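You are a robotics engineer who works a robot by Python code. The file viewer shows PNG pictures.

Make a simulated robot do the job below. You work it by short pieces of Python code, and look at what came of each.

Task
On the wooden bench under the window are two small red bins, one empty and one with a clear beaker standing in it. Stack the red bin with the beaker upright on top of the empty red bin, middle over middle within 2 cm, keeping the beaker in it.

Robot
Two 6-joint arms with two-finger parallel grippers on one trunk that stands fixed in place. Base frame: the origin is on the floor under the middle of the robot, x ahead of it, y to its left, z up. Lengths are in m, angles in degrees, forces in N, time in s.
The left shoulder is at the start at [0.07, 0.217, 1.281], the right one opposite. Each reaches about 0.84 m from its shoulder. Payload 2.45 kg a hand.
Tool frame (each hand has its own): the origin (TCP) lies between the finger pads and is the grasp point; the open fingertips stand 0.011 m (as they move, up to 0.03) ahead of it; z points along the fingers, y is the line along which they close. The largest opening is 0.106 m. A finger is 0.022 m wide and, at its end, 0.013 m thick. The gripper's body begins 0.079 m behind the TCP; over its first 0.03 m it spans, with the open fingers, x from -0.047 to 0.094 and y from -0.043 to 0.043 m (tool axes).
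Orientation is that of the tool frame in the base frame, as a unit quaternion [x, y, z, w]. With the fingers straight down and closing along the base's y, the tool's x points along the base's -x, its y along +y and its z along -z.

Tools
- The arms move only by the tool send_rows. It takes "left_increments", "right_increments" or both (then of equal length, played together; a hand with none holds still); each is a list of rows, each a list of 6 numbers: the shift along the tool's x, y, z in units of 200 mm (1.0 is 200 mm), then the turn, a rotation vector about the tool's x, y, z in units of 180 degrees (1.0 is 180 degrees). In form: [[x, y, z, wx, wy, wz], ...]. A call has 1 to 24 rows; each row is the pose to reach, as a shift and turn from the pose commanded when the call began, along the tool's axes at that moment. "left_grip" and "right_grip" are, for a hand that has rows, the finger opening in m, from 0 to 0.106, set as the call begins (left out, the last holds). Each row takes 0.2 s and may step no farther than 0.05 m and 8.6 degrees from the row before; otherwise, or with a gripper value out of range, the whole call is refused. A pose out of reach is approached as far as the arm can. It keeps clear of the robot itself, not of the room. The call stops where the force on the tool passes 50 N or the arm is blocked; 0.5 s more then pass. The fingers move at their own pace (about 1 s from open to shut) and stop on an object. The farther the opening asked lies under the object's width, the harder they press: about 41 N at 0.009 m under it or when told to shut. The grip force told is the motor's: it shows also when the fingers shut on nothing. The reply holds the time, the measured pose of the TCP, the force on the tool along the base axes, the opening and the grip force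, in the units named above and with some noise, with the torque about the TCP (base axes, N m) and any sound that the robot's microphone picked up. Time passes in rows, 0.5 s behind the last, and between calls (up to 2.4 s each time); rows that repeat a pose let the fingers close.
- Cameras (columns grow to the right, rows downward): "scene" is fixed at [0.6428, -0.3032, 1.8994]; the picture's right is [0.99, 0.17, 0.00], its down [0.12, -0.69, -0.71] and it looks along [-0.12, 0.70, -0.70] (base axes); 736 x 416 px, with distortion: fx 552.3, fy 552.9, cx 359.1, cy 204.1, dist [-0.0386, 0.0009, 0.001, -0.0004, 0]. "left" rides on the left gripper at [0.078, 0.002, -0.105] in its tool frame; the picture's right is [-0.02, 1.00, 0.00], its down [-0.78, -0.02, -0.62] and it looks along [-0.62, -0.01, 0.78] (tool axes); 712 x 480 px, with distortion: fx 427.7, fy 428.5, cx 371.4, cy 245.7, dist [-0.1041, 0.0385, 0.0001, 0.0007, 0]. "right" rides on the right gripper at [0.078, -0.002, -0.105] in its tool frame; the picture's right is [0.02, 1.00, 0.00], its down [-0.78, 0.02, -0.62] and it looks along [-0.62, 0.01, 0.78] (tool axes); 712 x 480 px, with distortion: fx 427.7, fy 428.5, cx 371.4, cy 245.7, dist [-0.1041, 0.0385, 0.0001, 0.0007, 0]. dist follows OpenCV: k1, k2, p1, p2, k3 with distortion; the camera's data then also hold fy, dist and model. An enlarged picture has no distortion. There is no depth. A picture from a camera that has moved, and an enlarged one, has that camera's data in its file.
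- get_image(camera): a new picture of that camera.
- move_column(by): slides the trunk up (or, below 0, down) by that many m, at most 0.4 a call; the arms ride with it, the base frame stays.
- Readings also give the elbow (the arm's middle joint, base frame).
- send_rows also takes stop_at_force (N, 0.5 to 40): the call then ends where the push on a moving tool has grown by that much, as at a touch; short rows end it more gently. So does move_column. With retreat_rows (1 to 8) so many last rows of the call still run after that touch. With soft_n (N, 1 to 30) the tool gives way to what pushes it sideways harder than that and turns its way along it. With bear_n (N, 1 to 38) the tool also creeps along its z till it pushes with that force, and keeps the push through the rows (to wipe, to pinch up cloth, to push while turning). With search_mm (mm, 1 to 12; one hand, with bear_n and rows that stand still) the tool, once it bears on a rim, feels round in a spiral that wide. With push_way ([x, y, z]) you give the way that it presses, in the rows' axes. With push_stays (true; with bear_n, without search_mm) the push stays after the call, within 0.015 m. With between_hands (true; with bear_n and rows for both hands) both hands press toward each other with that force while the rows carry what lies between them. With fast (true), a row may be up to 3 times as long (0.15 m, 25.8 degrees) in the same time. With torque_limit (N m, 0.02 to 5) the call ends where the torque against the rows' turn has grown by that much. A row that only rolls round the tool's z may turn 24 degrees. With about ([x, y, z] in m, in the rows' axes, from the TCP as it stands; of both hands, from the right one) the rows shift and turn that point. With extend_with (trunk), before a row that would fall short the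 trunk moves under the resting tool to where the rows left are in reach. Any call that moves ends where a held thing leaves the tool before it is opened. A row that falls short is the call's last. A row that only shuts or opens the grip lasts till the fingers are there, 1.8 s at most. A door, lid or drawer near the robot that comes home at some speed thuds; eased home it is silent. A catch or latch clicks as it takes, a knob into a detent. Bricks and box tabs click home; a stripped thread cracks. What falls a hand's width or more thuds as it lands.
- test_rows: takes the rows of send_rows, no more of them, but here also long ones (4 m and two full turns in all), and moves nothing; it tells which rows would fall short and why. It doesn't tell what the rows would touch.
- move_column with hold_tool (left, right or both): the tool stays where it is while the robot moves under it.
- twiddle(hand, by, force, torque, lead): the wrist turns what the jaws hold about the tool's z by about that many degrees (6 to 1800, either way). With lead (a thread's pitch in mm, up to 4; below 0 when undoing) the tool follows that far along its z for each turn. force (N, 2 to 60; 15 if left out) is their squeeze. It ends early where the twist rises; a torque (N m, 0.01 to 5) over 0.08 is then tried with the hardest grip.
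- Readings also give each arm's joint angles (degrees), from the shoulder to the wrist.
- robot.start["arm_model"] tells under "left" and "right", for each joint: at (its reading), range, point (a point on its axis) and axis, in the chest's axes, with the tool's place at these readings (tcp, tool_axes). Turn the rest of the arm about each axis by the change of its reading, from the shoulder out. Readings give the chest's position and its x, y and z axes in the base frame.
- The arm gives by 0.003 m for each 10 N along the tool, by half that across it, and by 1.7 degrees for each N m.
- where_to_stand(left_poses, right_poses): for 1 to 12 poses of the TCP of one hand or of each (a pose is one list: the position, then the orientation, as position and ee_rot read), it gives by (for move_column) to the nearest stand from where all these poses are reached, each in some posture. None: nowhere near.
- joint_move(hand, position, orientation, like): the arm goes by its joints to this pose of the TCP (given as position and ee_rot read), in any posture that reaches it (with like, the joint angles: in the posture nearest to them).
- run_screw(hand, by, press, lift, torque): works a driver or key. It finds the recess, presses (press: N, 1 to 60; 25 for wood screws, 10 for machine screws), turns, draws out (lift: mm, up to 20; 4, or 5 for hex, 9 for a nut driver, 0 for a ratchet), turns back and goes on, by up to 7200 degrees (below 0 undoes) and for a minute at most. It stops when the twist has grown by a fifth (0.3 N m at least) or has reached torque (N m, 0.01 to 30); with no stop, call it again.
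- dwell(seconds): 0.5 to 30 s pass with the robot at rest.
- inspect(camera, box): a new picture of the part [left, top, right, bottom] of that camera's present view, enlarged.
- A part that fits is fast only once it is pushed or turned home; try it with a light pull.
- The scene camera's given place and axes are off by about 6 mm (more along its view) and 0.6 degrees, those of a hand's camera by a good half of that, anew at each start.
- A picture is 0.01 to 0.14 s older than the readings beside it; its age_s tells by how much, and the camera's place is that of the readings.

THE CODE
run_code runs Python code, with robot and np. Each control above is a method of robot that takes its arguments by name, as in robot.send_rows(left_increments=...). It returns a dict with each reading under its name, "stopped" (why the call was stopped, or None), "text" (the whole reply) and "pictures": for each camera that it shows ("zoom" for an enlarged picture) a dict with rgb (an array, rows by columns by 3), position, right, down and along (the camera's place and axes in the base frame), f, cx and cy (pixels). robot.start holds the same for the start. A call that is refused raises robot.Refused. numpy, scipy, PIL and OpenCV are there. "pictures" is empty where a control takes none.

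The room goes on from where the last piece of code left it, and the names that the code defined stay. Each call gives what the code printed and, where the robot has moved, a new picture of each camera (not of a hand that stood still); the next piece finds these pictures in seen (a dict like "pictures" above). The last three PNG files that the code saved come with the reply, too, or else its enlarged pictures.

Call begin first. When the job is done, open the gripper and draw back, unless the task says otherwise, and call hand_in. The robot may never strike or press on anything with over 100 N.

Request:
begin()

```text
The code runs in /workdir/runs/start0.
clock: 0.0
left_position: [0.3542, 0.4722, 1.3475]
left_ee_rot: [0.0, 1.0, 0.001, -0.002]
left_ft_force: [0.4, -0.8, 0.2]
left_ft_torque: [0.03, -0.01, 0.0]
left_gripper_width: 0.1057
left_finger_force: 0.0
left_joint angles: [17.9, 125.7, 0.0, 92.8, 126.3, -106.2, 2.3]
left_elbow: [0.0465, 0.4554, 1.4564]
right_position: [0.6413, -0.2159, 1.0275]
right_ee_rot: [0.0, 1.0, 0.0, -0.001]
right_ft_force: [-0.1, -0.7, -0.1]
right_ft_torque: [0.0, 0.01, 0.02]
right_gripper_width: 0.106
right_finger_force: 0.1
right_joint angles: [55.5, 0.0, 0.0, 58.9, 0.0, -114.3, 0.0]
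right_elbow: [0.3326, -0.2161, 1.138]
trunk travel left (down, up): [-0.754, 0.186]
chest position: [0.0043, 0.0013, 1.2839]
chest axes: [[1.0, 0.0, -0.0029], [0.0, 1.0, -0.0012], [0.0029, 0.0012, 1.0]]
at 0 s; pictures: scene, right, left
```

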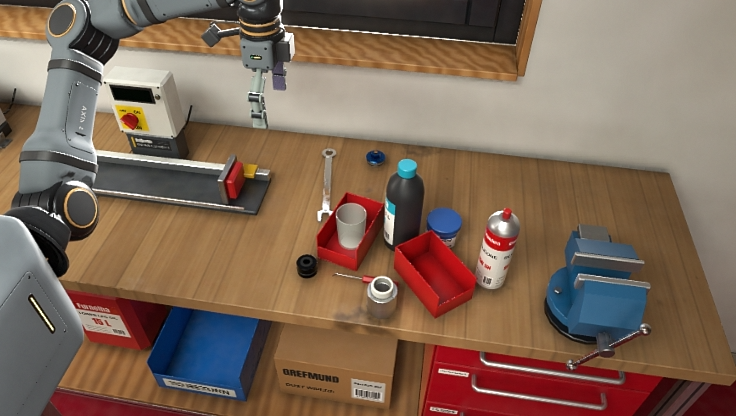

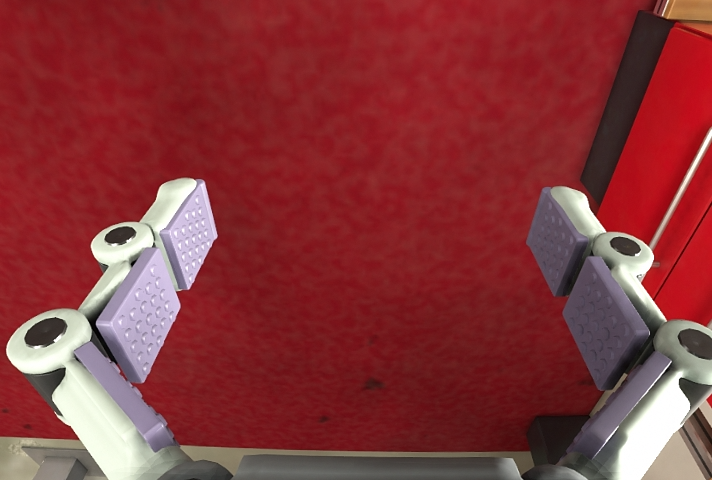

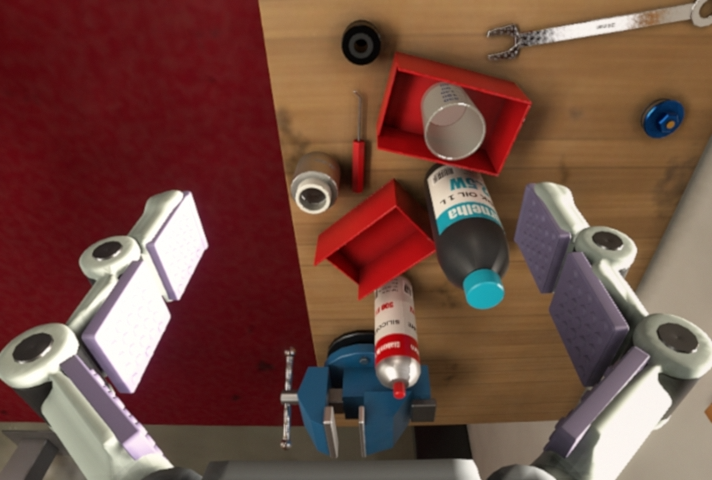

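```python
print(robot.start.keys())
for k,v in robot.start['pictures'].items():
    print(k,{a:(b if a!='rgb' else b.shape) for a,b in v.items()})
print(robot.start['arm_model'])
a=robot.inspect(camera='scene',box=[290,140,530,330])
b=robot.inspect(camera='left',box=[290,20,560,320])
print(a['text'])
for r in (a,b):
    for k,v in r['pictures'].items():
        print(k,{a_:(b_ if a_!='rgb' else b_.shape) for a_,b_ in v.items()})
```

```text
dict_keys(['stopped', 'text', 'clock', 'left_position', 'left_ee_rot', 'left_ft_force', 'left_ft_torque', 'left_gripper_width', 'left_finger_force', 'left_joint angles', 'left_elbow', 'right_position', 'right_ee_rot', 'right_ft_force', 'right_ft_torque', 'right_gripper_width', 'right_finger_force', 'right_joint angles', 'right_elbow', 'trunk travel left (down, up)', 'chest position', 'chest axes', 'pictures', 'arm_model'])
scene {'position': array([ 0.6428, -0.3032,  1.8994]), 'right': array([0.9859, 0.1675, 0.    ]), 'down': array([ 0.1173, -0.6903, -0.7139]), 'along': array([-0.1196,  0.7038, -0.7002]), 'f': 552.3, 'cx': 359.1, 'cy': 204.1, 'fy': 552.9, 'dist': array([-0.0386,  0.0009,  0.001 , -0.0004,  0.    ]), 'model': 'radial', 'age_s': 0.125, 'rgb': (416, 736, 3)}
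right {'position': array([ 0.5624, -0.2166,  1.1317]), 'right': array([-2.180e-02,  9.998e-01, -8.000e-04]), 'down': array([0.7838, 0.0176, 0.6209]), 'along': array([ 0.6207,  0.0129, -0.784 ]), 'f': 427.7, 'cx': 371.4, 'cy': 245.7, 'fy': 428.5, 'dist': array([-1.041e-01,  3.850e-02,  1.000e-04,  7.000e-04,  0.000e+00]), 'model': 'radial', 'age_s': 0.114, 'rgb': (480, 712, 3)}
left {'position': array([0.2777, 0.4737, 1.4529]), 'right': array([ 0.0215,  0.9998, -0.002 ]), 'down': array([ 0.7837, -0.0157,  0.621 ]), 'along': array([ 0.6208, -0.0149, -0.7838]), 'f': 427.7, 'cx': 371.4, 'cy': 245.7, 'fy': 428.5, 'dist': array([-1.041e-01,  3.850e-02,  1.000e-04,  7.000e-04,  0.000e+00]), 'model': 'radial', 'age_s': 0.104, 'rgb': (480, 712, 3)}
{'left': {'at': [17.85, 125.69, 0.0, 92.79, 126.32, -106.2, 2.33], 'range': [[-66.0, 170.0], [-23.0, 147.0], [0.0, 0.0], [2.0, 144.0], [-164.0, 164.0], [-115.0, 55.0], [-172.0, 172.0]], 'point': [[0.0663, 0.1462, -0.0032], [0.0663, 0.2152, -0.0031], [0.0502, 0.2877, 0.0465], [0.0407, 0.4567, 0.1714], [0.1357, 0.4766, 0.2174], [0.3458, 0.4678, 0.2792], [0.346, 0.468, 0.2242]], 'axis': [[0.0, -1.0, -0.0012], [0.951, -0.0004, 0.3093], [0.0, 0.0, 0.0], [0.2512, 0.5843, -0.7717], [-0.9586, 0.0399, -0.2819], [-0.0409, -0.9992, -0.0022], [-0.003, -0.0021, 1.0]], 'slides': [False, False, False, False, False, False, False], 'tcp': [0.3465, 0.4683, 0.0622], 'tool_axes': [[-1.0, 0.0003, -0.003], [0.0002, 1.0, 0.0021], [0.003, 0.0021, -1.0]]}, 'right': {'at': [55.45, 0.03, 0.0, 58.92, 0.03, -114.27, 0.0], 'range': [[-66.0, 170.0], [-23.0, 147.0], [0.0, 0.0], [2.0, 144.0], [-164.0, 164.0], [-115.0, 55.0], [-172.0, 172.0]], 'point': [[0.0663, -0.1491, -0.0035], [0.0663, -0.2181, -0.0036], [0.14, -0.2181, -0.054], [0.3286, -0.2181, -0.1472], [0.4347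, -0.2182, -0.1313], [0.6342, -0.2183, -0.0403], [0.6344, -0.2182, -0.0953]], 'axis': [[0.0, -1.0, -0.0012], [-0.5647, 0.0009, -0.8253], [0.0, 0.0, 0.0], [-0.0004, -1.0, -0.0009], [0.9097, -0.0007, 0.4153], [-0.0001, -1.0, -0.0014], [0.0047, 0.0014, -1.0]], 'slides': [False, False, False, False, False, False, False], 'tcp': [0.6352, -0.218, -0.2573], 'tool_axes': [[-1.0, 0.0002, -0.0047], [0.0002, 1.0, 0.0014], [0.0047, 0.0014, -1.0]]}}
2.18 times; it has an f, cx and cy of its own
zoom {'position': array([ 0.6428, -0.3032,  1.8994]), 'right': array([0.9859, 0.1675, 0.    ]), 'down': array([ 0.1173, -0.6903, -0.7139]), 'along': array([-0.1196,  0.7038, -0.7002]), 'f': 1204.4, 'cx': 256.0, 'cy': 140.3, 'age_s': 0.125, 'rgb': (416, 736, 3)}
zoom {'position': array([0.2777, 0.4737, 1.4529]), 'right': array([ 0.0215,  0.9998, -0.002 ]), 'down': array([ 0.7837, -0.0157,  0.621 ]), 'along': array([ 0.6208, -0.0149, -0.7838]), 'f': 661.1, 'cx': 268.7, 'cy': 363.8, 'age_s': 0.104, 'rgb': (481, 712, 3)}
at 0 s; pictures: 002_zoom.png, 003_zoom.png
```

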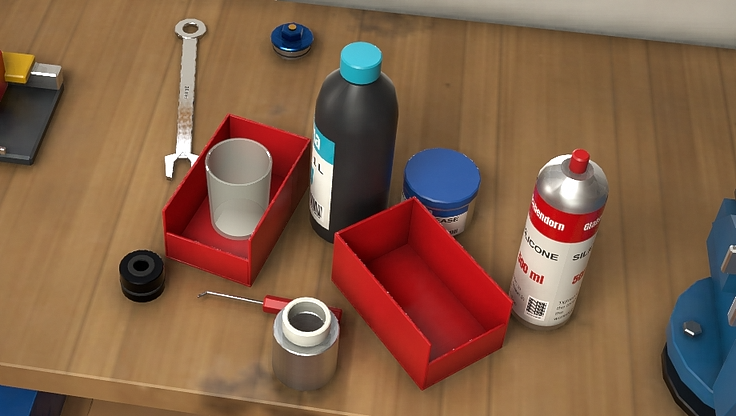

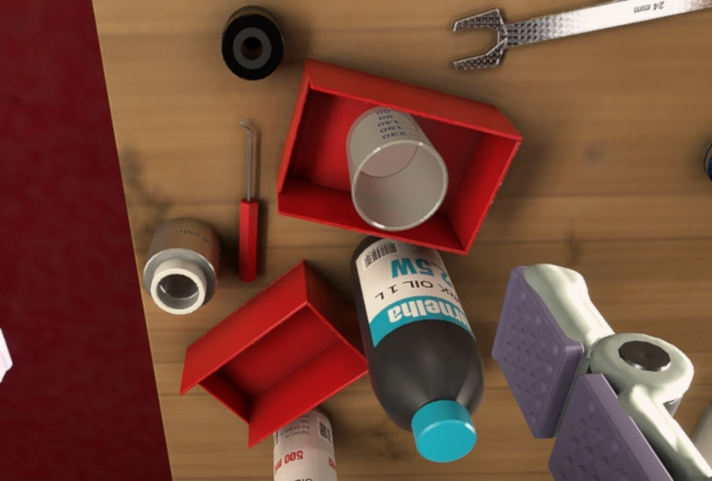

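```python
import cv2
from PIL import Image
from scipy.spatial.transform import Rotation as R
from scipy.optimize import least_squares
np.set_printoptions(precision=4,suppress=True)
def ray(p,u,v):
    fy=p.get('fy',p['f'])
    if 'dist' in p:
        K=np.array([[p['f'],0,p['cx']],[0,fy,p['cy']],[0,0,1]])
        x,y=cv2.undistortPoints(np.array([[[u,v]]],float),K,np.array(p['dist']))[0,0]
    else:
        x,y=(u-p['cx'])/p['f'],(v-p['cy'])/fy
    d=np.array(p['along'])+x*np.array(p['right'])+y*np.array(p['down'])
    return np.array(p['position']),d/np.linalg.norm(d)
def proj(p,X):
    X=np.atleast_2d(X)-np.array(p['position'])
    z=X@p['along'];x=X@p['right']/z;y=X@p['down']/z
    if 'dist' in p:
        k1,k2,p1,p2,k3=p['dist'];r2=x*x+y*y
        s=1+k1*r2+k2*r2**2+k3*r2**3
        x,y=x*s+2*p1*x*y+p2*(r2+2*x*x),y*s+p1*(r2+2*y*y)+2*p2*x*y
    return np.stack([p['f']*x+p['cx'],p.get('fy',p['f'])*y+p['cy']],1)
def tri(*rays):
    A=np.zeros((3,3));b=np.zeros(3)
    for o,d in rays:
        M=np.eye(3)-np.outer(d,d);A+=M;b+=M@o
    X=np.linalg.solve(A,b)
    return X,[round(float(np.linalg.norm(np.cross(X-o,d))),4) for o,d in rays]
def onz(p,u,v,z):
    o,d=ray(p,u,v);return o+d*(z-o[2])/d[2]
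def zoom(cam,box,name=None):
    p=robot.inspect(camera=cam,box=box)['pictures']['zoom']
    if name: Image.fromarray(p['rgb']).save(name)
    return p
S1=zoom('scene',[300,185,420,275],'s1.png')
S2=zoom('scene',[375,222,495,322],'s2.png')
L1=zoom('left',[360,40,550,190],'l1.png')
```

```text
at 0 s; pictures: s1.png, s2.png, l1.png
```

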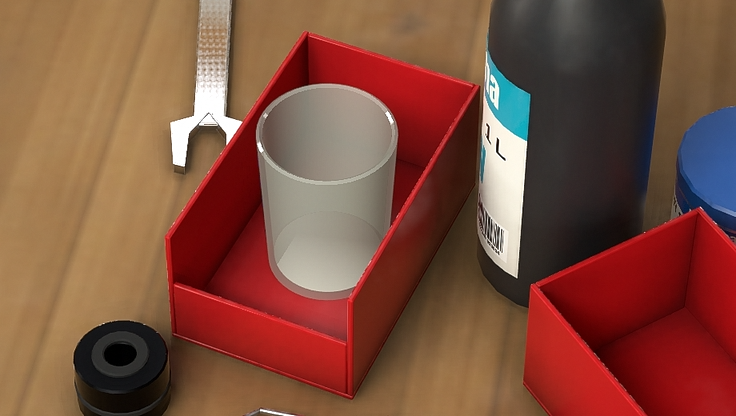

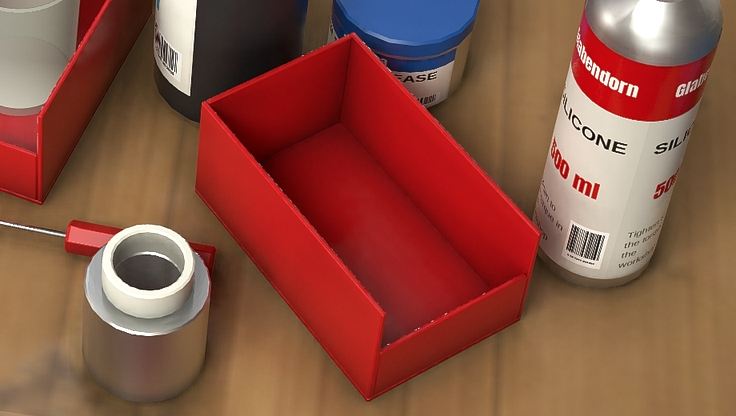

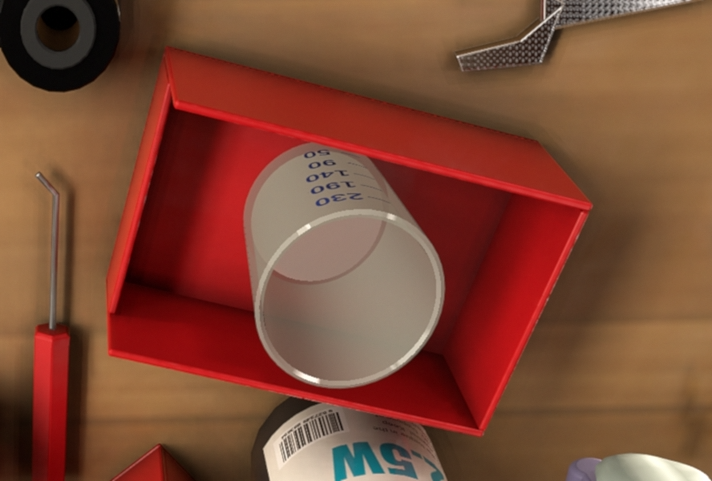

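```python
L2=zoom('left',[295,170,475,310],'l2.png')
S0=robot.start['pictures']['scene'];L0=robot.start['pictures']['left']
```

```text
at 0 s; pictures: l2.png
```

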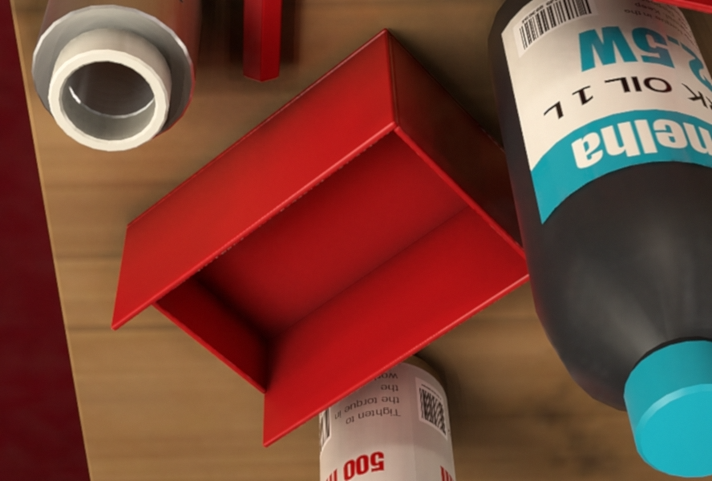

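```python
A={'BLt':((306,32),(591,207)),'BRt':((478,86),(483,434)),'FLt':((167,236),(174,103)),'FRt':((351,298),(109,353)),'FLb':((173,335),(167,48))}
PA={}
for k,(s,l) in A.items():
    PA[k],e=tri(ray(S1,*s),ray(L1,*l));print('A',k,PA[k],e)
B={'BLt':((202,103),(396,124)),'FLt':((384,314),(112,328)),'FRt':((540,233),(265,446)),'BLb':((196,189),(386,29)),'FLb':((368,400),(128,224))}
PB={}
for k,(s,l) in B.items():
    PB[k],e=tri(ray(S2,*s),ray(L2,*l));print('B',k,PB[k],e)
n=np.linalg.norm
print(n(PA['BLt']-PA['BRt']),n(PA['FLt']-PA['FRt']),n(PA['BLt']-PA['FLt']),n(PA['BRt']-PA['FRt']))
print(n(PB['FLt']-PB['FRt']),n(PB['BLt']-PB['FLt']))
print('beaker rim',tri(ray(S1,327,134),ray(L1,349,299)))
print('bottle cap',tri(ray(S0,407,165),ray(L0,484,292)))
print('can top',tri(ray(S0,507,211),ray(L0,399,393)))
print('metal',tri(ray(S0,382,286),ray(L0,314,195)))
print('black',tri(ray(S0,306,262),ray(L0,362,44)))
print('bluecap',tri(ray(S0,375,154),ray(L0,669,122)))
```

```text
A BLt [0.4491 0.6502 0.9856] [0.0015, 0.0015]
A BRt [0.5427 0.6278 0.9825] [0.0019, 0.0019]
A FLt [0.4096 0.4989 0.9852] [0.0007, 0.0007]
A FRt [0.5032 0.4758 0.9834] [0.0014, 0.0014]
A FLb [0.4092 0.4994 0.9112] [0.0001, 0.0001]
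B BLt [0.5864 0.5002 0.9808] [0.0009, 0.0009]
B FLt [0.69   0.3801 0.9793] [0.0016, 0.0016]
B FRt [0.7643 0.4432 0.9787] [0.0019, 0.0019]
B BLb [0.5859 0.4995 0.909 ] [0.0015, 0.0015]
B FLb [0.6893 0.3798 0.9058] [0.0016, 0.0016]
0.09634632885178815 0.09647931286640281 0.15633451975084825 0.15706959227693
0.09747601646793444 0.15866814113861014
beaker rim (array([0.4758, 0.5638, 1.0007]), [0.0017, 0.0017])
bottle cap (array([0.5916, 0.5852, 1.1419]), [0.0044, 0.0044])
can top (array([0.8013, 0.5019, 1.1239]), [0.0034, 0.0034])
metal (array([0.5713, 0.3924, 0.9761]), [0.0017, 0.0017])
black (array([0.3927, 0.4593, 0.9394]), [0.0003, 0.0003])
bluecap (array([0.4885, 0.8543, 0.9427]), [0.0026, 0.0026])
at 0 s; pictures: none, as the robot has not moved
```

```python
def ori(h,tilt=0):
    # tool x has heading h, fingers down; tilt turns about tool y
    h=np.radians(h);x=np.array([np.cos(h),np.sin(h),0]);z=np.array([0,0,-1.]);y=np.cross(z,x)
    return R.from_matrix(np.stack([x,y,z],1))*R.from_rotvec([0,np.radians(tilt),0])
def axes(h):
    h=np.radians(h);return np.array([np.cos(h),np.sin(h),0]),np.array([np.sin(h),-np.cos(h),0])  # back, right
cA=np.array([0.476,0.563,0]);hA=75.4;cB=np.array([0.675,0.4717,0]);hB=130.8
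def P(c,h,s,l,z):
    b,r=axes(h);return c+s*b+l*r+[0,0,z]
def pl(p,r): return [float(x) for x in p]+[float(x) for x in r.as_quat()]
for name,s,l in (('across',0,0),('leftwall',0.045,-0.047),('backwall',0.078,0)):
    off=180 if name!='backwall' else 90
    for z in (1.04,1.08):
        r=robot.where_to_stand(left_poses=[pl(P(cA,hA,s,l,0.965),ori(hA+off)),pl(P(cB,hB,s,l,z),ori(hB+off))])
        print(name,z,r['text'])
```

```text
across 1.04 by: None
across 1.08 by: None
leftwall 1.04 by: None
leftwall 1.08 by: None
backwall 1.04 by: None
backwall 1.08 by: None
at 0 s; pictures: scene
```

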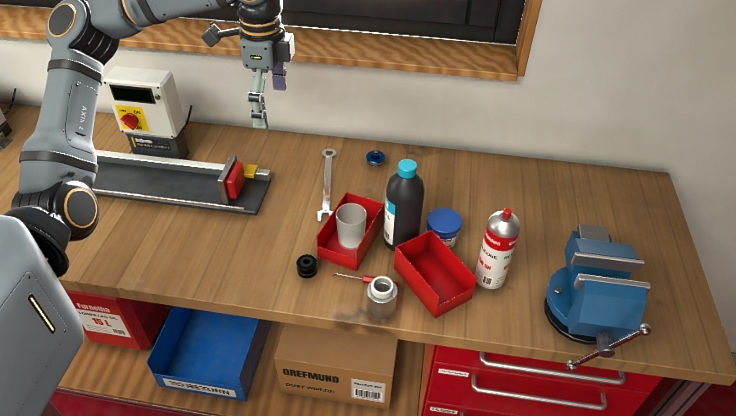

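```python
M=robot.start['arm_model']['left']
chest0=np.array(robot.start['chest position']);chA=np.array(robot.start['chest axes']).T
def fk(q,dz=0,pts=False):
    Rm=np.eye(3);t=np.zeros(3);out=[]
    for i in range(7):
        ax=np.array(M['axis'][i]);p=np.array(M['point'][i])
        out.append(chA@(Rm@p+t)+chest0+[0,0,dz])
        if n(ax)<.5: continue
        Ri=R.from_rotvec(ax/n(ax)*np.radians(q[i]-M['at'][i])).as_matrix()
        t=t+Rm@(p-Ri@p);Rm=Rm@Ri
    p=chA@(Rm@np.array(M['tcp'])+t)+chest0+[0,0,dz]
    r=R.from_matrix(chA@Rm@np.array(M['tool_axes']).T)
    return (p,r,out) if pts else (p,r)
print(fk(M['at'])[0],fk(M['at'])[1].as_quat())
lo=np.array([r[0] for r in M['range']],float);hi=np.array([r[1] for r in M['range']],float);lo[2]=-1e-3;hi[2]=1e-3
def ik(p,r,q0,dz=0):
    def f(q):
        a,b=fk(q,dz);return np.r_[a-p,0.2*(b*r.inv()).as_rotvec()]
    s=least_squares(f,np.clip(q0,lo+1e-4,hi-1e-4),bounds=(lo,hi))
    return s.x,n(s.fun)
rng=np.random.default_rng(0)
def allik(p,r,dz=0,N=20):
    sols=[];best=9
    for i in range(N):
        q,e=ik(p,r,rng.uniform(lo,hi),dz);best=min(best,e)
        if e<5e-4 and not any(n(q-s)<3 for s in sols): sols.append(q)
    return sols,best
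for nm,p,r in (('pick',P(cA,hA,.045,-.047,.965),ori(hA+180)),('place',P(cB,hB,.045,-.047,1.04),ori(hB+180))):
    print(nm,p,robot.where_to_stand(left_poses=[pl(p,r)])['text'])
    for dz in (0,-0.1,-0.2,0.1):
        s,b=allik(p,r,dz,12);print(dz,round(b,4),[x.round(0) for x in s])
```

```text
[0.351  0.4697 1.3445] [0.0001 1.     0.0004 0.0001]
pick [0.4419 0.6184 0.965 ] by: -0.1
0 0.0 [array([ 22.,  60.,   0.,  65.,  55., -98.,  53.])]
-0.1 0.0 [array([  31.,   64.,    0.,   68.,   55., -110.,   54.])]
-0.2 0.0 [array([-22., 120.,   0.,  64., 126., -82.,  53.])]
0.1 0.0 [array([ 22.,  51.,   0.,  53.,  46., -87.,  47.])]
place [0.61   0.4751 1.04  ] by: None
0 0.0 [array([  63.,   28.,   -0.,   43.,   13., -108.,  110.])]
-0.1 0.0033 []
-0.2 0.0008 []
0.1 0.0 [array([ 58.,  26.,   0.,  34.,  14., -94., 109.])]
at 0 s; pictures: scene
```

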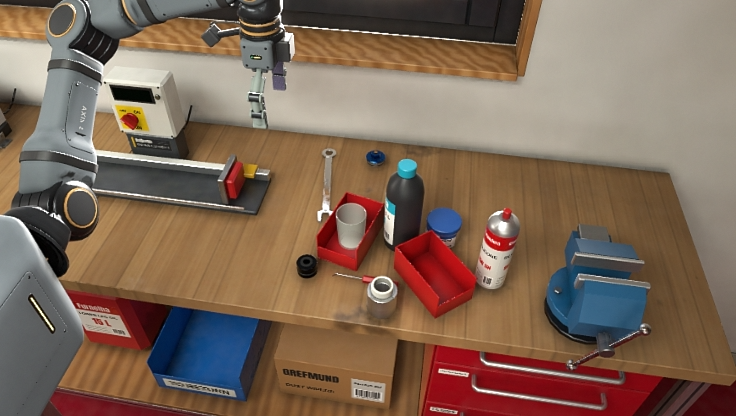

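```python
cur={'p':np.array(robot.start['left_position']),'r':R.from_quat(robot.start['left_ee_rot'])}
def row(p,r,p0=None,r0=None):
    p0=cur['p'] if p0 is None else p0;r0=cur['r'] if r0 is None else r0
    return [float(x) for x in np.r_[r0.inv().apply(p-p0)/0.2,(r0.inv()*r).as_rotvec()/np.pi]]
W=[(P(cA,hA,.045,-.047,1.2),ori(hA+180)),(P(cA,hA,.045,-.047,.965),ori(hA+180)),(P(cA,hA,.045,-.047,1.08),ori(hA+180)),
   (np.array([.45,.5,1.08]),ori(280)),(np.array([.55,.44,1.08]),ori(hB+180)),(P(cB,hB,.045,-.047,1.08),ori(hB+180)),(P(cB,hB,.045,-.047,1.04),ori(hB+180)),(P(cB,hB,.045,-.047,1.14),ori(hB+180))]
t=robot.test_rows(left_increments=[row(*w) for w in W]);print(t['text'])
for w in W: print(w[0],allik(*w,0,8))
```

```text
left hand would fall short: row 6, 7, 8 (row 6: joint 2 at its end (1 is at the shoulder); short by 0.069 m and 0.0 degrees; the last pose is in reach with the trunk moved by 0.05 m; with extend_with the robot looks for a place from which the rows are in reach)
[0.4419 0.6184 1.2   ] ([], np.float64(0.039666876248044394))
[0.4419 0.6184 0.965 ] ([array([ 21.8143,  60.2989,   0.0006,  64.5991,  54.5075, -97.9462,
        53.299 ])], np.float64(2.4167944414968647e-07))
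[0.4419 0.6184 1.08  ] ([array([  33.9227,   64.3085,   -0.0002,   67.9765,   54.0193, -112.4793,
         53.9465]), array([-28.7756, 115.6881,   0.0008,  67.9847, 123.989 , -72.3046,
        54.6314])], np.float64(2.4412595422114113e-07))
[0.45 0.5  1.08] ([array([-19.1903, 116.3536,  -0.0004,  91.9333, 115.7278, -69.9558,
       101.8427]), array([  24.1324,   63.7453,   -0.001 ,   91.9723,   64.5514, -114.9481,
        101.951 ])], np.float64(4.0980705902580593e-07))
[0.55 0.44 1.08] ([], np.float64(0.0006823009570865776))
[0.61   0.4751 1.08  ] ([array([  66.7192,   27.8687,   -0.    ,   43.1639,   11.4836, -111.9265,
        109.2336])], np.float64(2.421954109230799e-07))
[0.61   0.4751 1.04  ] ([], np.float64(0.026287512964553363))
[0.61   0.4751 1.14  ] ([], np.float64(0.0033254875627395045))
at 0 s; pictures: scene
```

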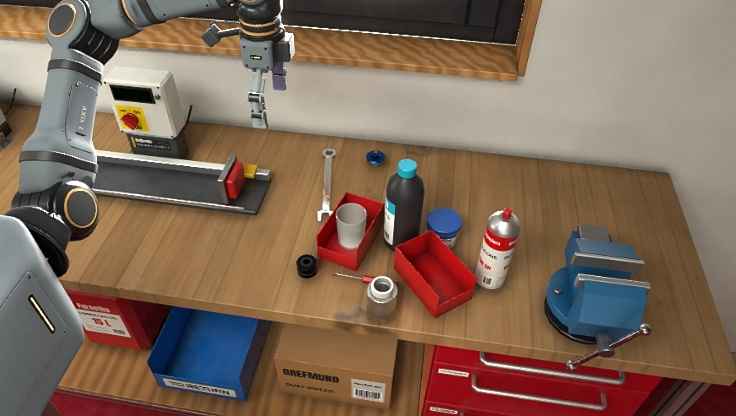

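```python
W=[(P(cA,hA,.045,-.047,1.12),ori(hA+180)),(P(cA,hA,.045,-.047,.965),ori(hA+180)),(P(cA,hA,.045,-.047,1.08),ori(hA+180)),
   (np.array([.45,.5,1.08]),ori(280)),(np.array([.55,.44,1.08]),ori(hB+180)),(P(cB,hB,.045,-.047,1.08),ori(hB+180)),(P(cB,hB,.045,-.047,1.04),ori(hB+180)),(P(cB,hB,.045,-.047,1.14),ori(hB+180))]
for dz in (0.05,0.08,0.11,0.14):
    q=np.array([22,60,0,65,55,-98,53.]);print('dz',dz)
    for w in W:
        q,e=ik(*w,q,dz);print('  ',w[0],q.round(0),round(e,4),'elbow',fk(q,dz,True)[2][3])
```

```text
dz 0.05
   [0.4419 0.6184 1.12  ] [  31.   65.    0.   69.   56. -110.   55.] 0.0019 elbow [0.1596 0.487  1.239 ]
   [0.4419 0.6184 0.965 ] [ 21.  56.   0.  60.  51. -93.  51.] 0.0 elbow [0.1577 0.4632 1.1854]
   [0.4419 0.6184 1.08  ] [  26.   64.    0.   68.   57. -105.   55.] 0.0003 elbow [0.155  0.4841 1.2271]
   [0.45 0.5  1.08] [  17.   63.    0.   92.   64. -108.  102.] 0.0 elbow [0.1384 0.4819 1.2105]
   [0.55 0.44 1.08] [  40.   35.    0.   76.   31. -115.  123.] 0.0138 elbow [0.2495 0.3859 1.1608]
   [0.61   0.4751 1.08  ] [  62.   28.    0.   43.   13. -107.  110.] 0.0 elbow [0.3164 0.3552 1.2315]
   [0.61   0.4751 1.04  ] [  59.   27.    0.   40.   14. -102.  110.] 0.0 elbow [0.3124 0.3531 1.2194]
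   [0.61   0.4751 1.14  ] [  68.   28.    0.   42.   11. -113.  109.] 0.0006 elbow [0.326  0.3551 1.2599]
dz 0.08
   [0.4419 0.6184 1.12  ] [  27.   64.    0.   68.   57. -106.   55.] 0.0006 elbow [0.156  0.485  1.2602]
   [0.4419 0.6184 0.965 ] [ 21.  53.   0.  56.  48. -89.  49.] 0.0 elbow [0.1635 0.4544 1.2048]
   [0.4419 0.6184 1.08  ] [  24.   63.    0.   67.   56. -102.   54.] 0.0 elbow [0.153  0.4807 1.2471]
   [0.45 0.5  1.08] [  14.   61.    0.   91.   62. -105.  101.] 0.0 elbow [0.134  0.4779 1.2297]
   [0.55 0.44 1.08] [  39.   32.    0.   73.   27. -115.  121.] 0.0003 elbow [0.253  0.3756 1.1847]
   [0.61   0.4751 1.08  ] [  60.   27.    0.   41.   14. -103.  110.] 0.0 elbow [0.3131 0.3538 1.252 ]
   [0.61   0.4751 1.04  ] [ 58.  27.   0.  37.  14. -97. 109.] 0.0 elbow [0.3113 0.3506 1.2442]
   [0.61   0.4751 1.14  ] [  65.   28.    0.   43.   12. -110.  110.] 0.0003 elbow [0.3209 0.3556 1.2743]
dz 0.11
   [0.4419 0.6184 1.12  ] [  25.   63.    0.   67.   56. -103.   55.] 0.0 elbow [0.1536 0.482  1.2805]
   [0.4419 0.6184 0.965 ] [ 23.  50.   0.  51.  45. -86.  46.] 0.0 elbow [0.1721 0.4447 1.2259]
   [0.4419 0.6184 1.08  ] [ 22.  61.   0.  65.  55. -98.  53.] 0.0 elbow [0.1527 0.4759 1.2663]
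   [0.45 0.5  1.08] [  12.   59.    0.   89.   59. -102.   99.] 0.0 elbow [0.1314 0.4716 1.2466]
   [0.55 0.44 1.08] [  37.   32.    0.   72.   27. -111.  121.] 0.0 elbow [0.2467 0.3724 1.2057]
   [0.61   0.4751 1.08  ] [ 58.  27.   0.  38.  14. -99. 110.] 0.0 elbow [0.3114 0.3516 1.2755]
   [0.61   0.4751 1.04  ] [ 58.  26.   0.  32.  13. -92. 109.] 0.0 elbow [0.3129 0.3473 1.2737]
   [0.61   0.4751 1.14  ] [  62.   28.    0.   42.   13. -107.  110.] 0.0003 elbow [0.3167 0.355  1.2921]
dz 0.14
   [0.4419 0.6184 1.12  ] [  23.   61.    0.   66.   55. -100.   54.] 0.0 elbow [0.1525 0.4777 1.3   ]
   [0.4419 0.6184 0.965 ] [ 25.  47.   0.  44.  42. -82.  43.] 0.0 elbow [0.1843 0.4342 1.2497]
   [0.4419 0.6184 1.08  ] [ 21.  58.   0.  63.  53. -95.  52.] 0.0 elbow [0.1545 0.4695 1.2849]
   [0.45 0.5  1.08] [ 11.  56.   0.  87.  56. -99.  98.] 0.0 elbow [0.1301 0.4634 1.2624]
   [0.55 0.44 1.08] [  35.   31.    0.   70.   26. -107.  120.] 0.0 elbow [0.2418 0.3684 1.2279]
   [0.61   0.4751 1.08  ] [ 58.  26.   0.  34.  14. -94. 109.] 0.0001 elbow [0.3118 0.3486 1.3029]
   [0.61   0.4751 1.04  ] [ 60.  25.   0.  23.  12. -86. 108.] 0.0006 elbow [0.3181 0.3434 1.3105]
   [0.61   0.4751 1.14  ] [  60.   27.    0.   40.   13. -103.  110.] 0.0014 elbow [0.315  0.3531 1.3153]
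at 0 s; pictures: none, as the robot has not moved
```

```python
def upd(r):
    cur['p']=np.array(r['left_position']);cur['r']=R.from_quat(r['left_ee_rot']);cur['q']=np.array(r['left_joint angles']);cur['dz']=r['chest position'][2]-chest0[2] if 'chest position' in r else cur.get('dz');cur['last']=r
    return r
def brief(r):
    Rm=R.from_quat(r['left_ee_rot']).as_matrix()
    print('t',r['clock'],'stop',r['stopped'],'p',r['left_position'],'head %.1f'%(np.degrees(np.arctan2(Rm[1,0],Rm[0,0]))%360),'z',Rm[:,2].round(3),'F',r['left_ft_force'],'T',r['left_ft_torque'],'w',r['left_gripper_width'],r['left_finger_force'],'q',r['left_joint angles'])
r=upd(robot.move_column(by=0.15));print(r['text'])
tgt=(np.array([0.42,0.56,1.22]),ori(hA+180))
q,e=ik(*tgt,np.array([22,60,0,65,55,-98,53.]),cur['dz']);print(q,e)
for a in np.linspace(0,1,9):
    p,rr,pts=fk(cur['q']*(1-a)+q*a,cur['dz'],True);print(p,rr.as_matrix()[:,2],pts[3])
```

```text
clock: 2.5
left_position: [0.354, 0.4714, 1.4956]
left_ee_rot: [0.0, 1.0, 0.0, -0.002]
left_ft_force: [-0.6, 0.0, -0.2]
left_ft_torque: [-0.04, -0.04, 0.03]
left_gripper_width: 0.1057
left_finger_force: 0.1
left_joint angles: [17.8, 125.8, 0.0, 92.6, 126.5, -106.3, 2.2]
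left_elbow: [0.0453, 0.4562, 1.6056]
right_position: [0.6415, -0.2154, 1.1772]
right_ee_rot: [0.0, 1.0, 0.0, -0.001]
right_ft_force: [-0.2, 1.0, -0.2]
right_ft_torque: [-0.01, 0.01, 0.0]
right_gripper_width: 0.106
right_finger_force: 0.0
right_joint angles: [55.6, 0.1, 0.0, 58.8, 0.0, -114.4, 0.0]
right_elbow: [0.3325, -0.2155, 1.2858]
trunk travel left (down, up): [-0.904, 0.036]
chest position: [0.0051, 0.0013, 1.4332]
chest axes: [[1.0, 0.0, -0.0032], [0.0, 1.0, -0.0013], [0.0032, 0.0013, 1.0]]
[  4.3481  86.8008   0.      86.9817  86.5805 -94.3222  72.3775] 0.0007316841017303776
[0.3507 0.4698 1.4946] [-0.0007 -0.001  -1.    ] [0.0455 0.4579 1.6044]
[0.3656 0.4875 1.4669] [ 0.0057 -0.0025 -1.    ] [0.0565 0.4718 1.5847]
[0.3792 0.5036 1.4368] [ 0.0104 -0.0037 -0.9999] [0.0666 0.4839 1.5635]
[0.3912 0.5181 1.4047] [ 0.0133 -0.0045 -0.9999] [0.0757 0.494  1.541 ]
[0.4013 0.5306 1.3707] [ 0.0143 -0.0049 -0.9999] [0.0835 0.5021 1.5173]
[0.4095 0.5413 1.335 ] [ 0.0132 -0.0046 -0.9999] [0.0901 0.5082 1.4926]
[0.4155 0.5498 1.2978] [ 0.0101 -0.0038 -0.9999] [0.0953 0.5121 1.4672]
[0.4192 0.5561 1.2594] [ 0.0048 -0.0024 -1.    ] [0.0991 0.514  1.4414]
[0.4205 0.5601 1.22  ] [-0.0027 -0.0003 -1.    ] [0.1013 0.5136 1.4153]
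at 2 s; pictures: scene, right, left
```

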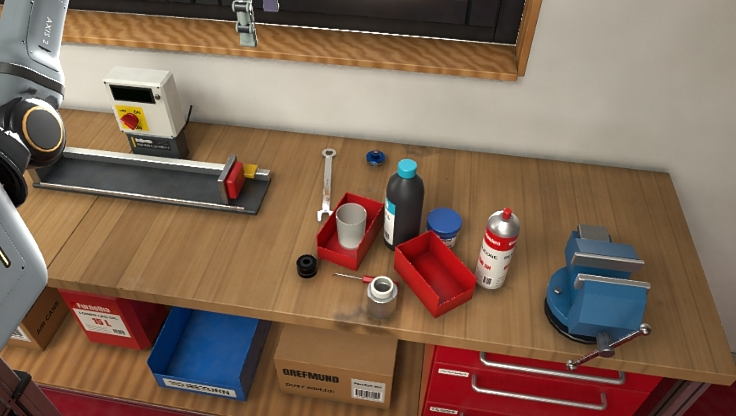

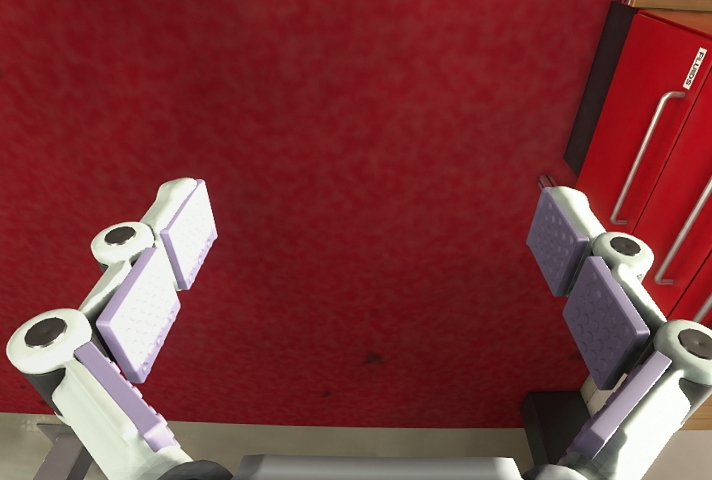

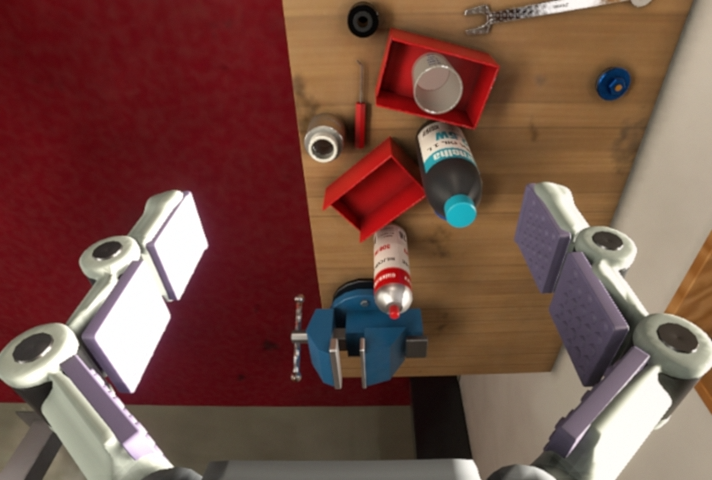

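```python
Lh=seen['left']
tgt=(np.array([0.46,0.53,1.21]),ori(hA+180))
q,e=ik(*tgt,np.array([22,60,0,65,55,-98,53.]),cur['dz']);print(q,e)
if e<1e-3 and q[1]<80:
    r=upd(robot.joint_move(hand='left',position=list(map(float,tgt[0])),orientation=list(map(float,tgt[1].as_quat())),like=[float(x) for x in np.round(q,1)]));brief(r)
```

```text
[  25.9229   61.2251    0.       84.5485   59.0833 -112.9474   70.2135] 0.000999997036172376
t 5.7 stop None p [0.4604, 0.5298, 1.2093] head 255.4 z [-0.    -0.003 -1.   ] F [0.2, -0.7, -1.6] T [0.01, -0.01, -0.02] w 0.1057 0.1 q [24.9, 61.9, 0.0, 85.3, 60.2, -112.6, 71.0]
at 6 s; pictures: scene, left
```

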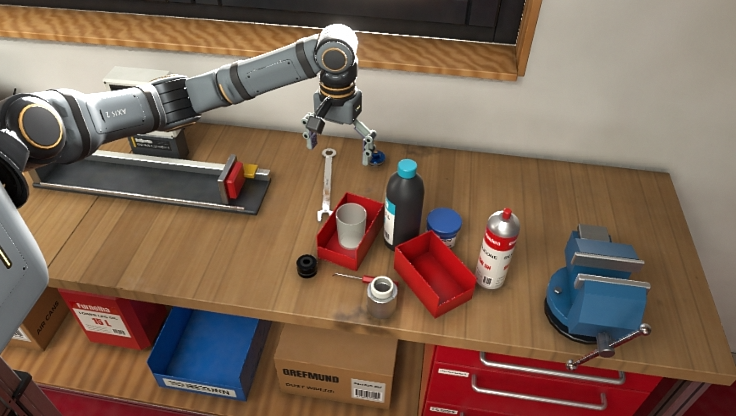

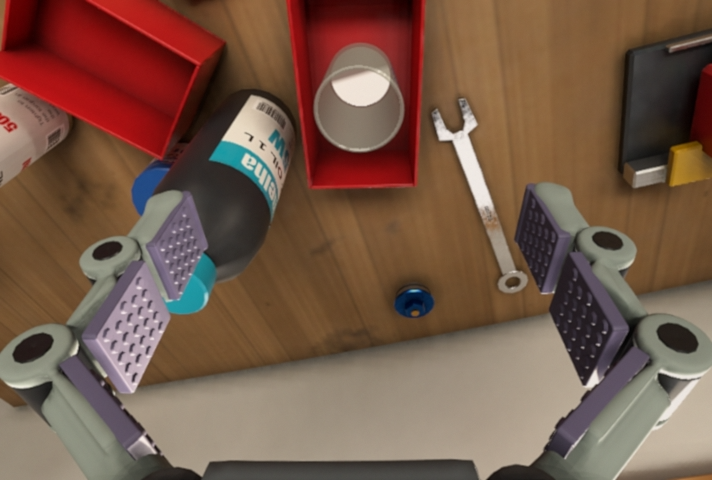

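```python
from scipy.spatial.transform import Slerp
V1=seen['left']
def mkrows(p,r,step=0.025,astep=5,minn=3):
    p0,r0=cur['p'],cur['r']
    N=int(max(minn,np.ceil(n(p-p0)/step*1.3),np.ceil(np.degrees((r0.inv()*r).magnitude())/astep*1.3)));N=min(N,24)
    sl=Slerp([0,1],R.concatenate([r0,r]));rows=[]
    for i in range(1,N+1):
        a=i/N;a=0.5*a+0.5*(3*a*a-2*a**3)
        rows.append(row(p0+a*(p-p0),sl(a)))
    return rows
def go(p,r,step=0.025,astep=5,minn=3,**kw):
    rows=mkrows(np.array(p,float),r,step,astep,minn)
    t=robot.test_rows(left_increments=rows)['text']
    if 'short' in t: print('NOT MOVED:',t);return None
    res=upd(robot.send_rows(left_increments=rows,**kw));brief(res);return res
r=go([0.59,0.40,1.19],ori(290))
```

```text
NOT MOVED: left hand would fall short: row 2, 3, 4, 5, 6, 7, 8, 9, 10 (row 2: joint 5 at its end (1 is at the shoulder); short by 0.008 m and 1.0 degrees; no clear posture reaches the last pose from here; it does with the tool turned by [5.0, -14.0, 0.0] degrees about the base axes; with extend_with the robot looks for a place from which the rows are in reach)
at 6 s; pictures: scene
```

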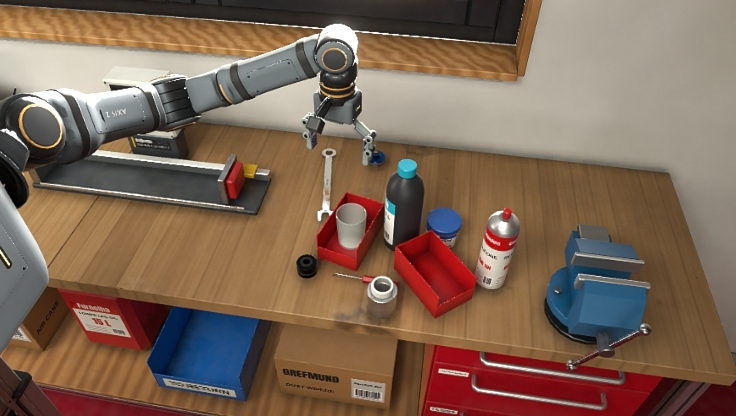

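```python
for p,h in (([0.47,0.45,1.13],255.4),([0.60,0.40,1.12],290),([0.63,0.39,1.11],310)):
    print(ik(np.array(p),ori(h),cur['q'],cur['dz']))
r=go([0.46,0.50,1.14],ori(255.4))
if r: r=go([0.46,0.45,1.12],ori(255.4))
```

```text
(array([  18.3884,   48.9092,    0.    ,   93.0854,   49.7268, -110.3862,
         77.8792]), np.float64(3.0233856182922235e-05))
(array([  47.1866,   22.1487,    0.    ,   59.5236,   15.6451, -108.2306,
         98.3843]), np.float64(9.443975270809194e-08))
(array([  54.7677,   18.5925,    0.    ,   45.6795,   10.821 , -101.6676,
        116.8508]), np.float64(1.967600570665093e-07))
t 7.1 stop None p [0.4586, 0.5017, 1.139] head 255.5 z [-0.    -0.003 -1.   ] F [0.4, 0.0, 0.8] T [0.02, 0.01, -0.03] w 0.1057 0.1 q [15.5, 58.3, 0.0, 89.0, 58.1, -105.0, 74.6]
t 8.2 stop None p [0.4609, 0.4505, 1.1179] head 255.5 z [-0.004  0.005 -1.   ] F [0.8, 1.3, -0.4] T [-0.01, -0.06, 0.0] w 0.1057 0.0 q [13.9, 51.1, 0.0, 95.8, 52.0, -107.6, 80.0]
at 8 s; pictures: scene, left
```

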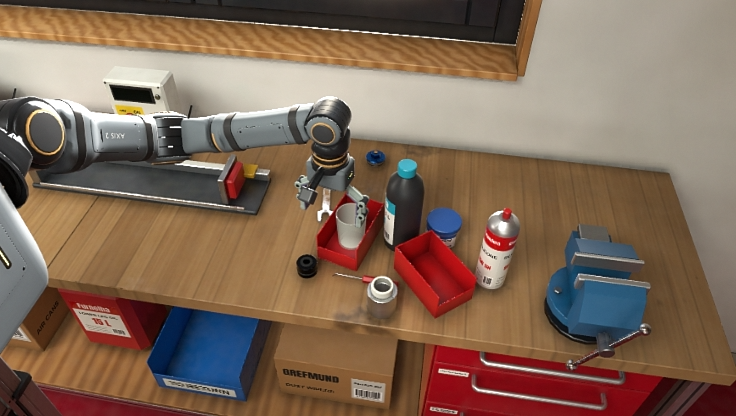

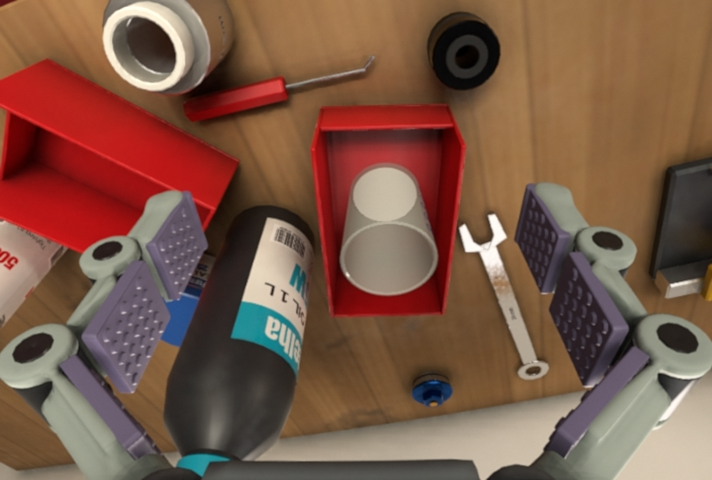

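```python
r=upd(robot.dwell(seconds=0.5));brief(r)
V2=robot.get_image(camera='left')['pictures']['left']
Z2=zoom('left',[220,90,560,330],'z2.png');Z2['tool']=(cur['p'].copy(),cur['r'])
r=go([0.55,0.39,1.11],ori(285))
if r: r=go([0.645,0.385,1.11],ori(310.8))
r=upd(robot.dwell(seconds=0.5));brief(r)
Z3=zoom('left',[80,60,480,340],'z3.png');Z3['tool']=(cur['p'].copy(),cur['r'])
```

```text
t 8.7 stop None p [0.4612, 0.4502, 1.118] head 255.5 z [-0.004  0.005 -1.   ] F [0.3, -0.3, -0.3] T [0.0, 0.03, 0.02] w 0.1057 0.1 q [14.0, 51.1, 0.0, 95.7, 52.1, -107.6, 80.0]
t 11.5 stop None p [0.5498, 0.3875, 1.1146] head 284.7 z [ 0.006 -0.002 -1.   ] F [0.4, -0.3, 0.5] T [0.03, -0.03, 0.02] w 0.1057 0.0 q [33.5, 26.4, 0.0, 79.7, 24.1, -113.7, 99.7]
t 13.6 stop None p [0.6466, 0.3862, 1.1081] head 311.0 z [-0.003 -0.003 -1.   ] F [0.2, -0.1, -0.3] T [-0.04, 0.0, 0.0] w 0.1057 0.0 q [59.0, 17.2, 0.0, 37.9, 8.9, -97.9, 117.4]
t 14.1 stop None p [0.6471, 0.386, 1.1083] head 311.0 z [-0.003 -0.003 -1.   ] F [-0.9, 0.2, -0.7] T [-0.01, -0.01, 0.02] w 0.1057 0.0 q [59.1, 17.2, 0.0, 37.9, 8.9, -97.9, 117.3]
at 14 s; pictures: scene, left, z2.png, z3.png
```

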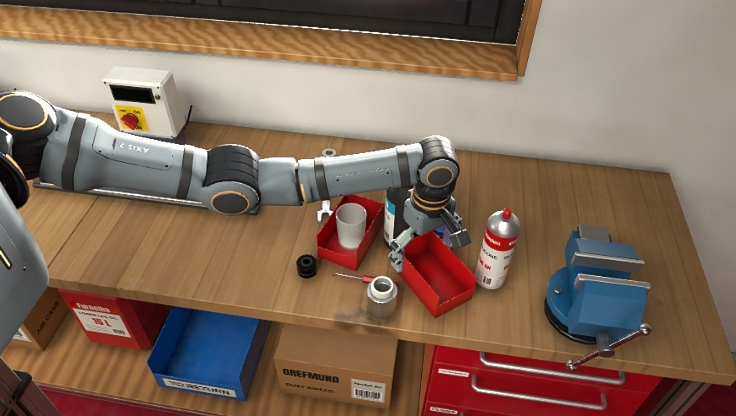

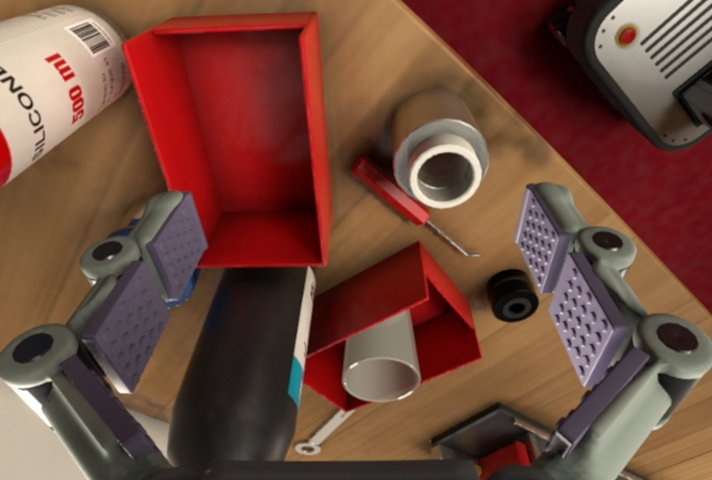

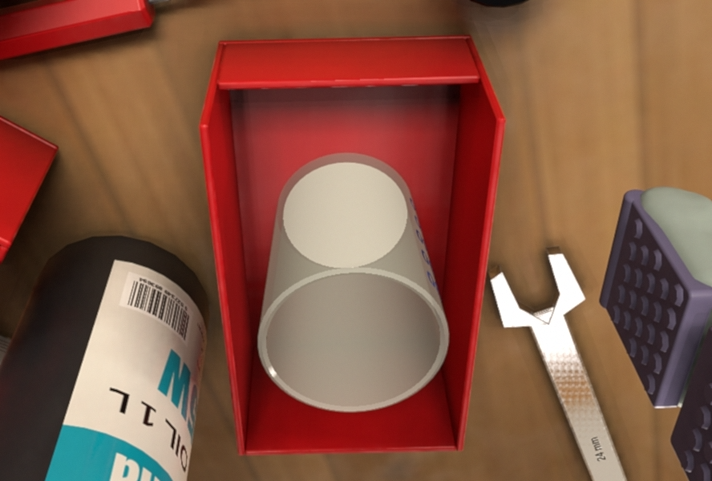

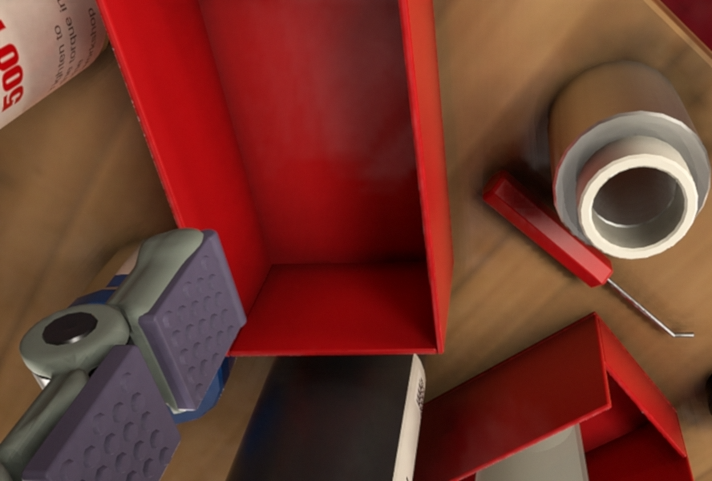

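```python
r=upd(robot.send_rows(left_increments=[[0]*6]*6,left_grip=0.016));brief(r)
Z3=zoom('left',[20,0,440,290],'z3.png');Z3['tool']=(cur['p'].copy(),cur['r'])
g=zoom('scene',[370,150,500,300],'g.png')
```

```text
t 17.0 stop None p [0.645, 0.3862, 1.1093] head 310.8 z [-0.004  0.002 -1.   ] F [1.0, 0.1, 0.6] T [-0.01, -0.04, -0.01] w 0.0161 0.0 q [58.7, 17.2, 0.0, 38.7, 8.8, -98.5, 117.4]
at 17 s; pictures: scene, left, z3.png, g.png
```

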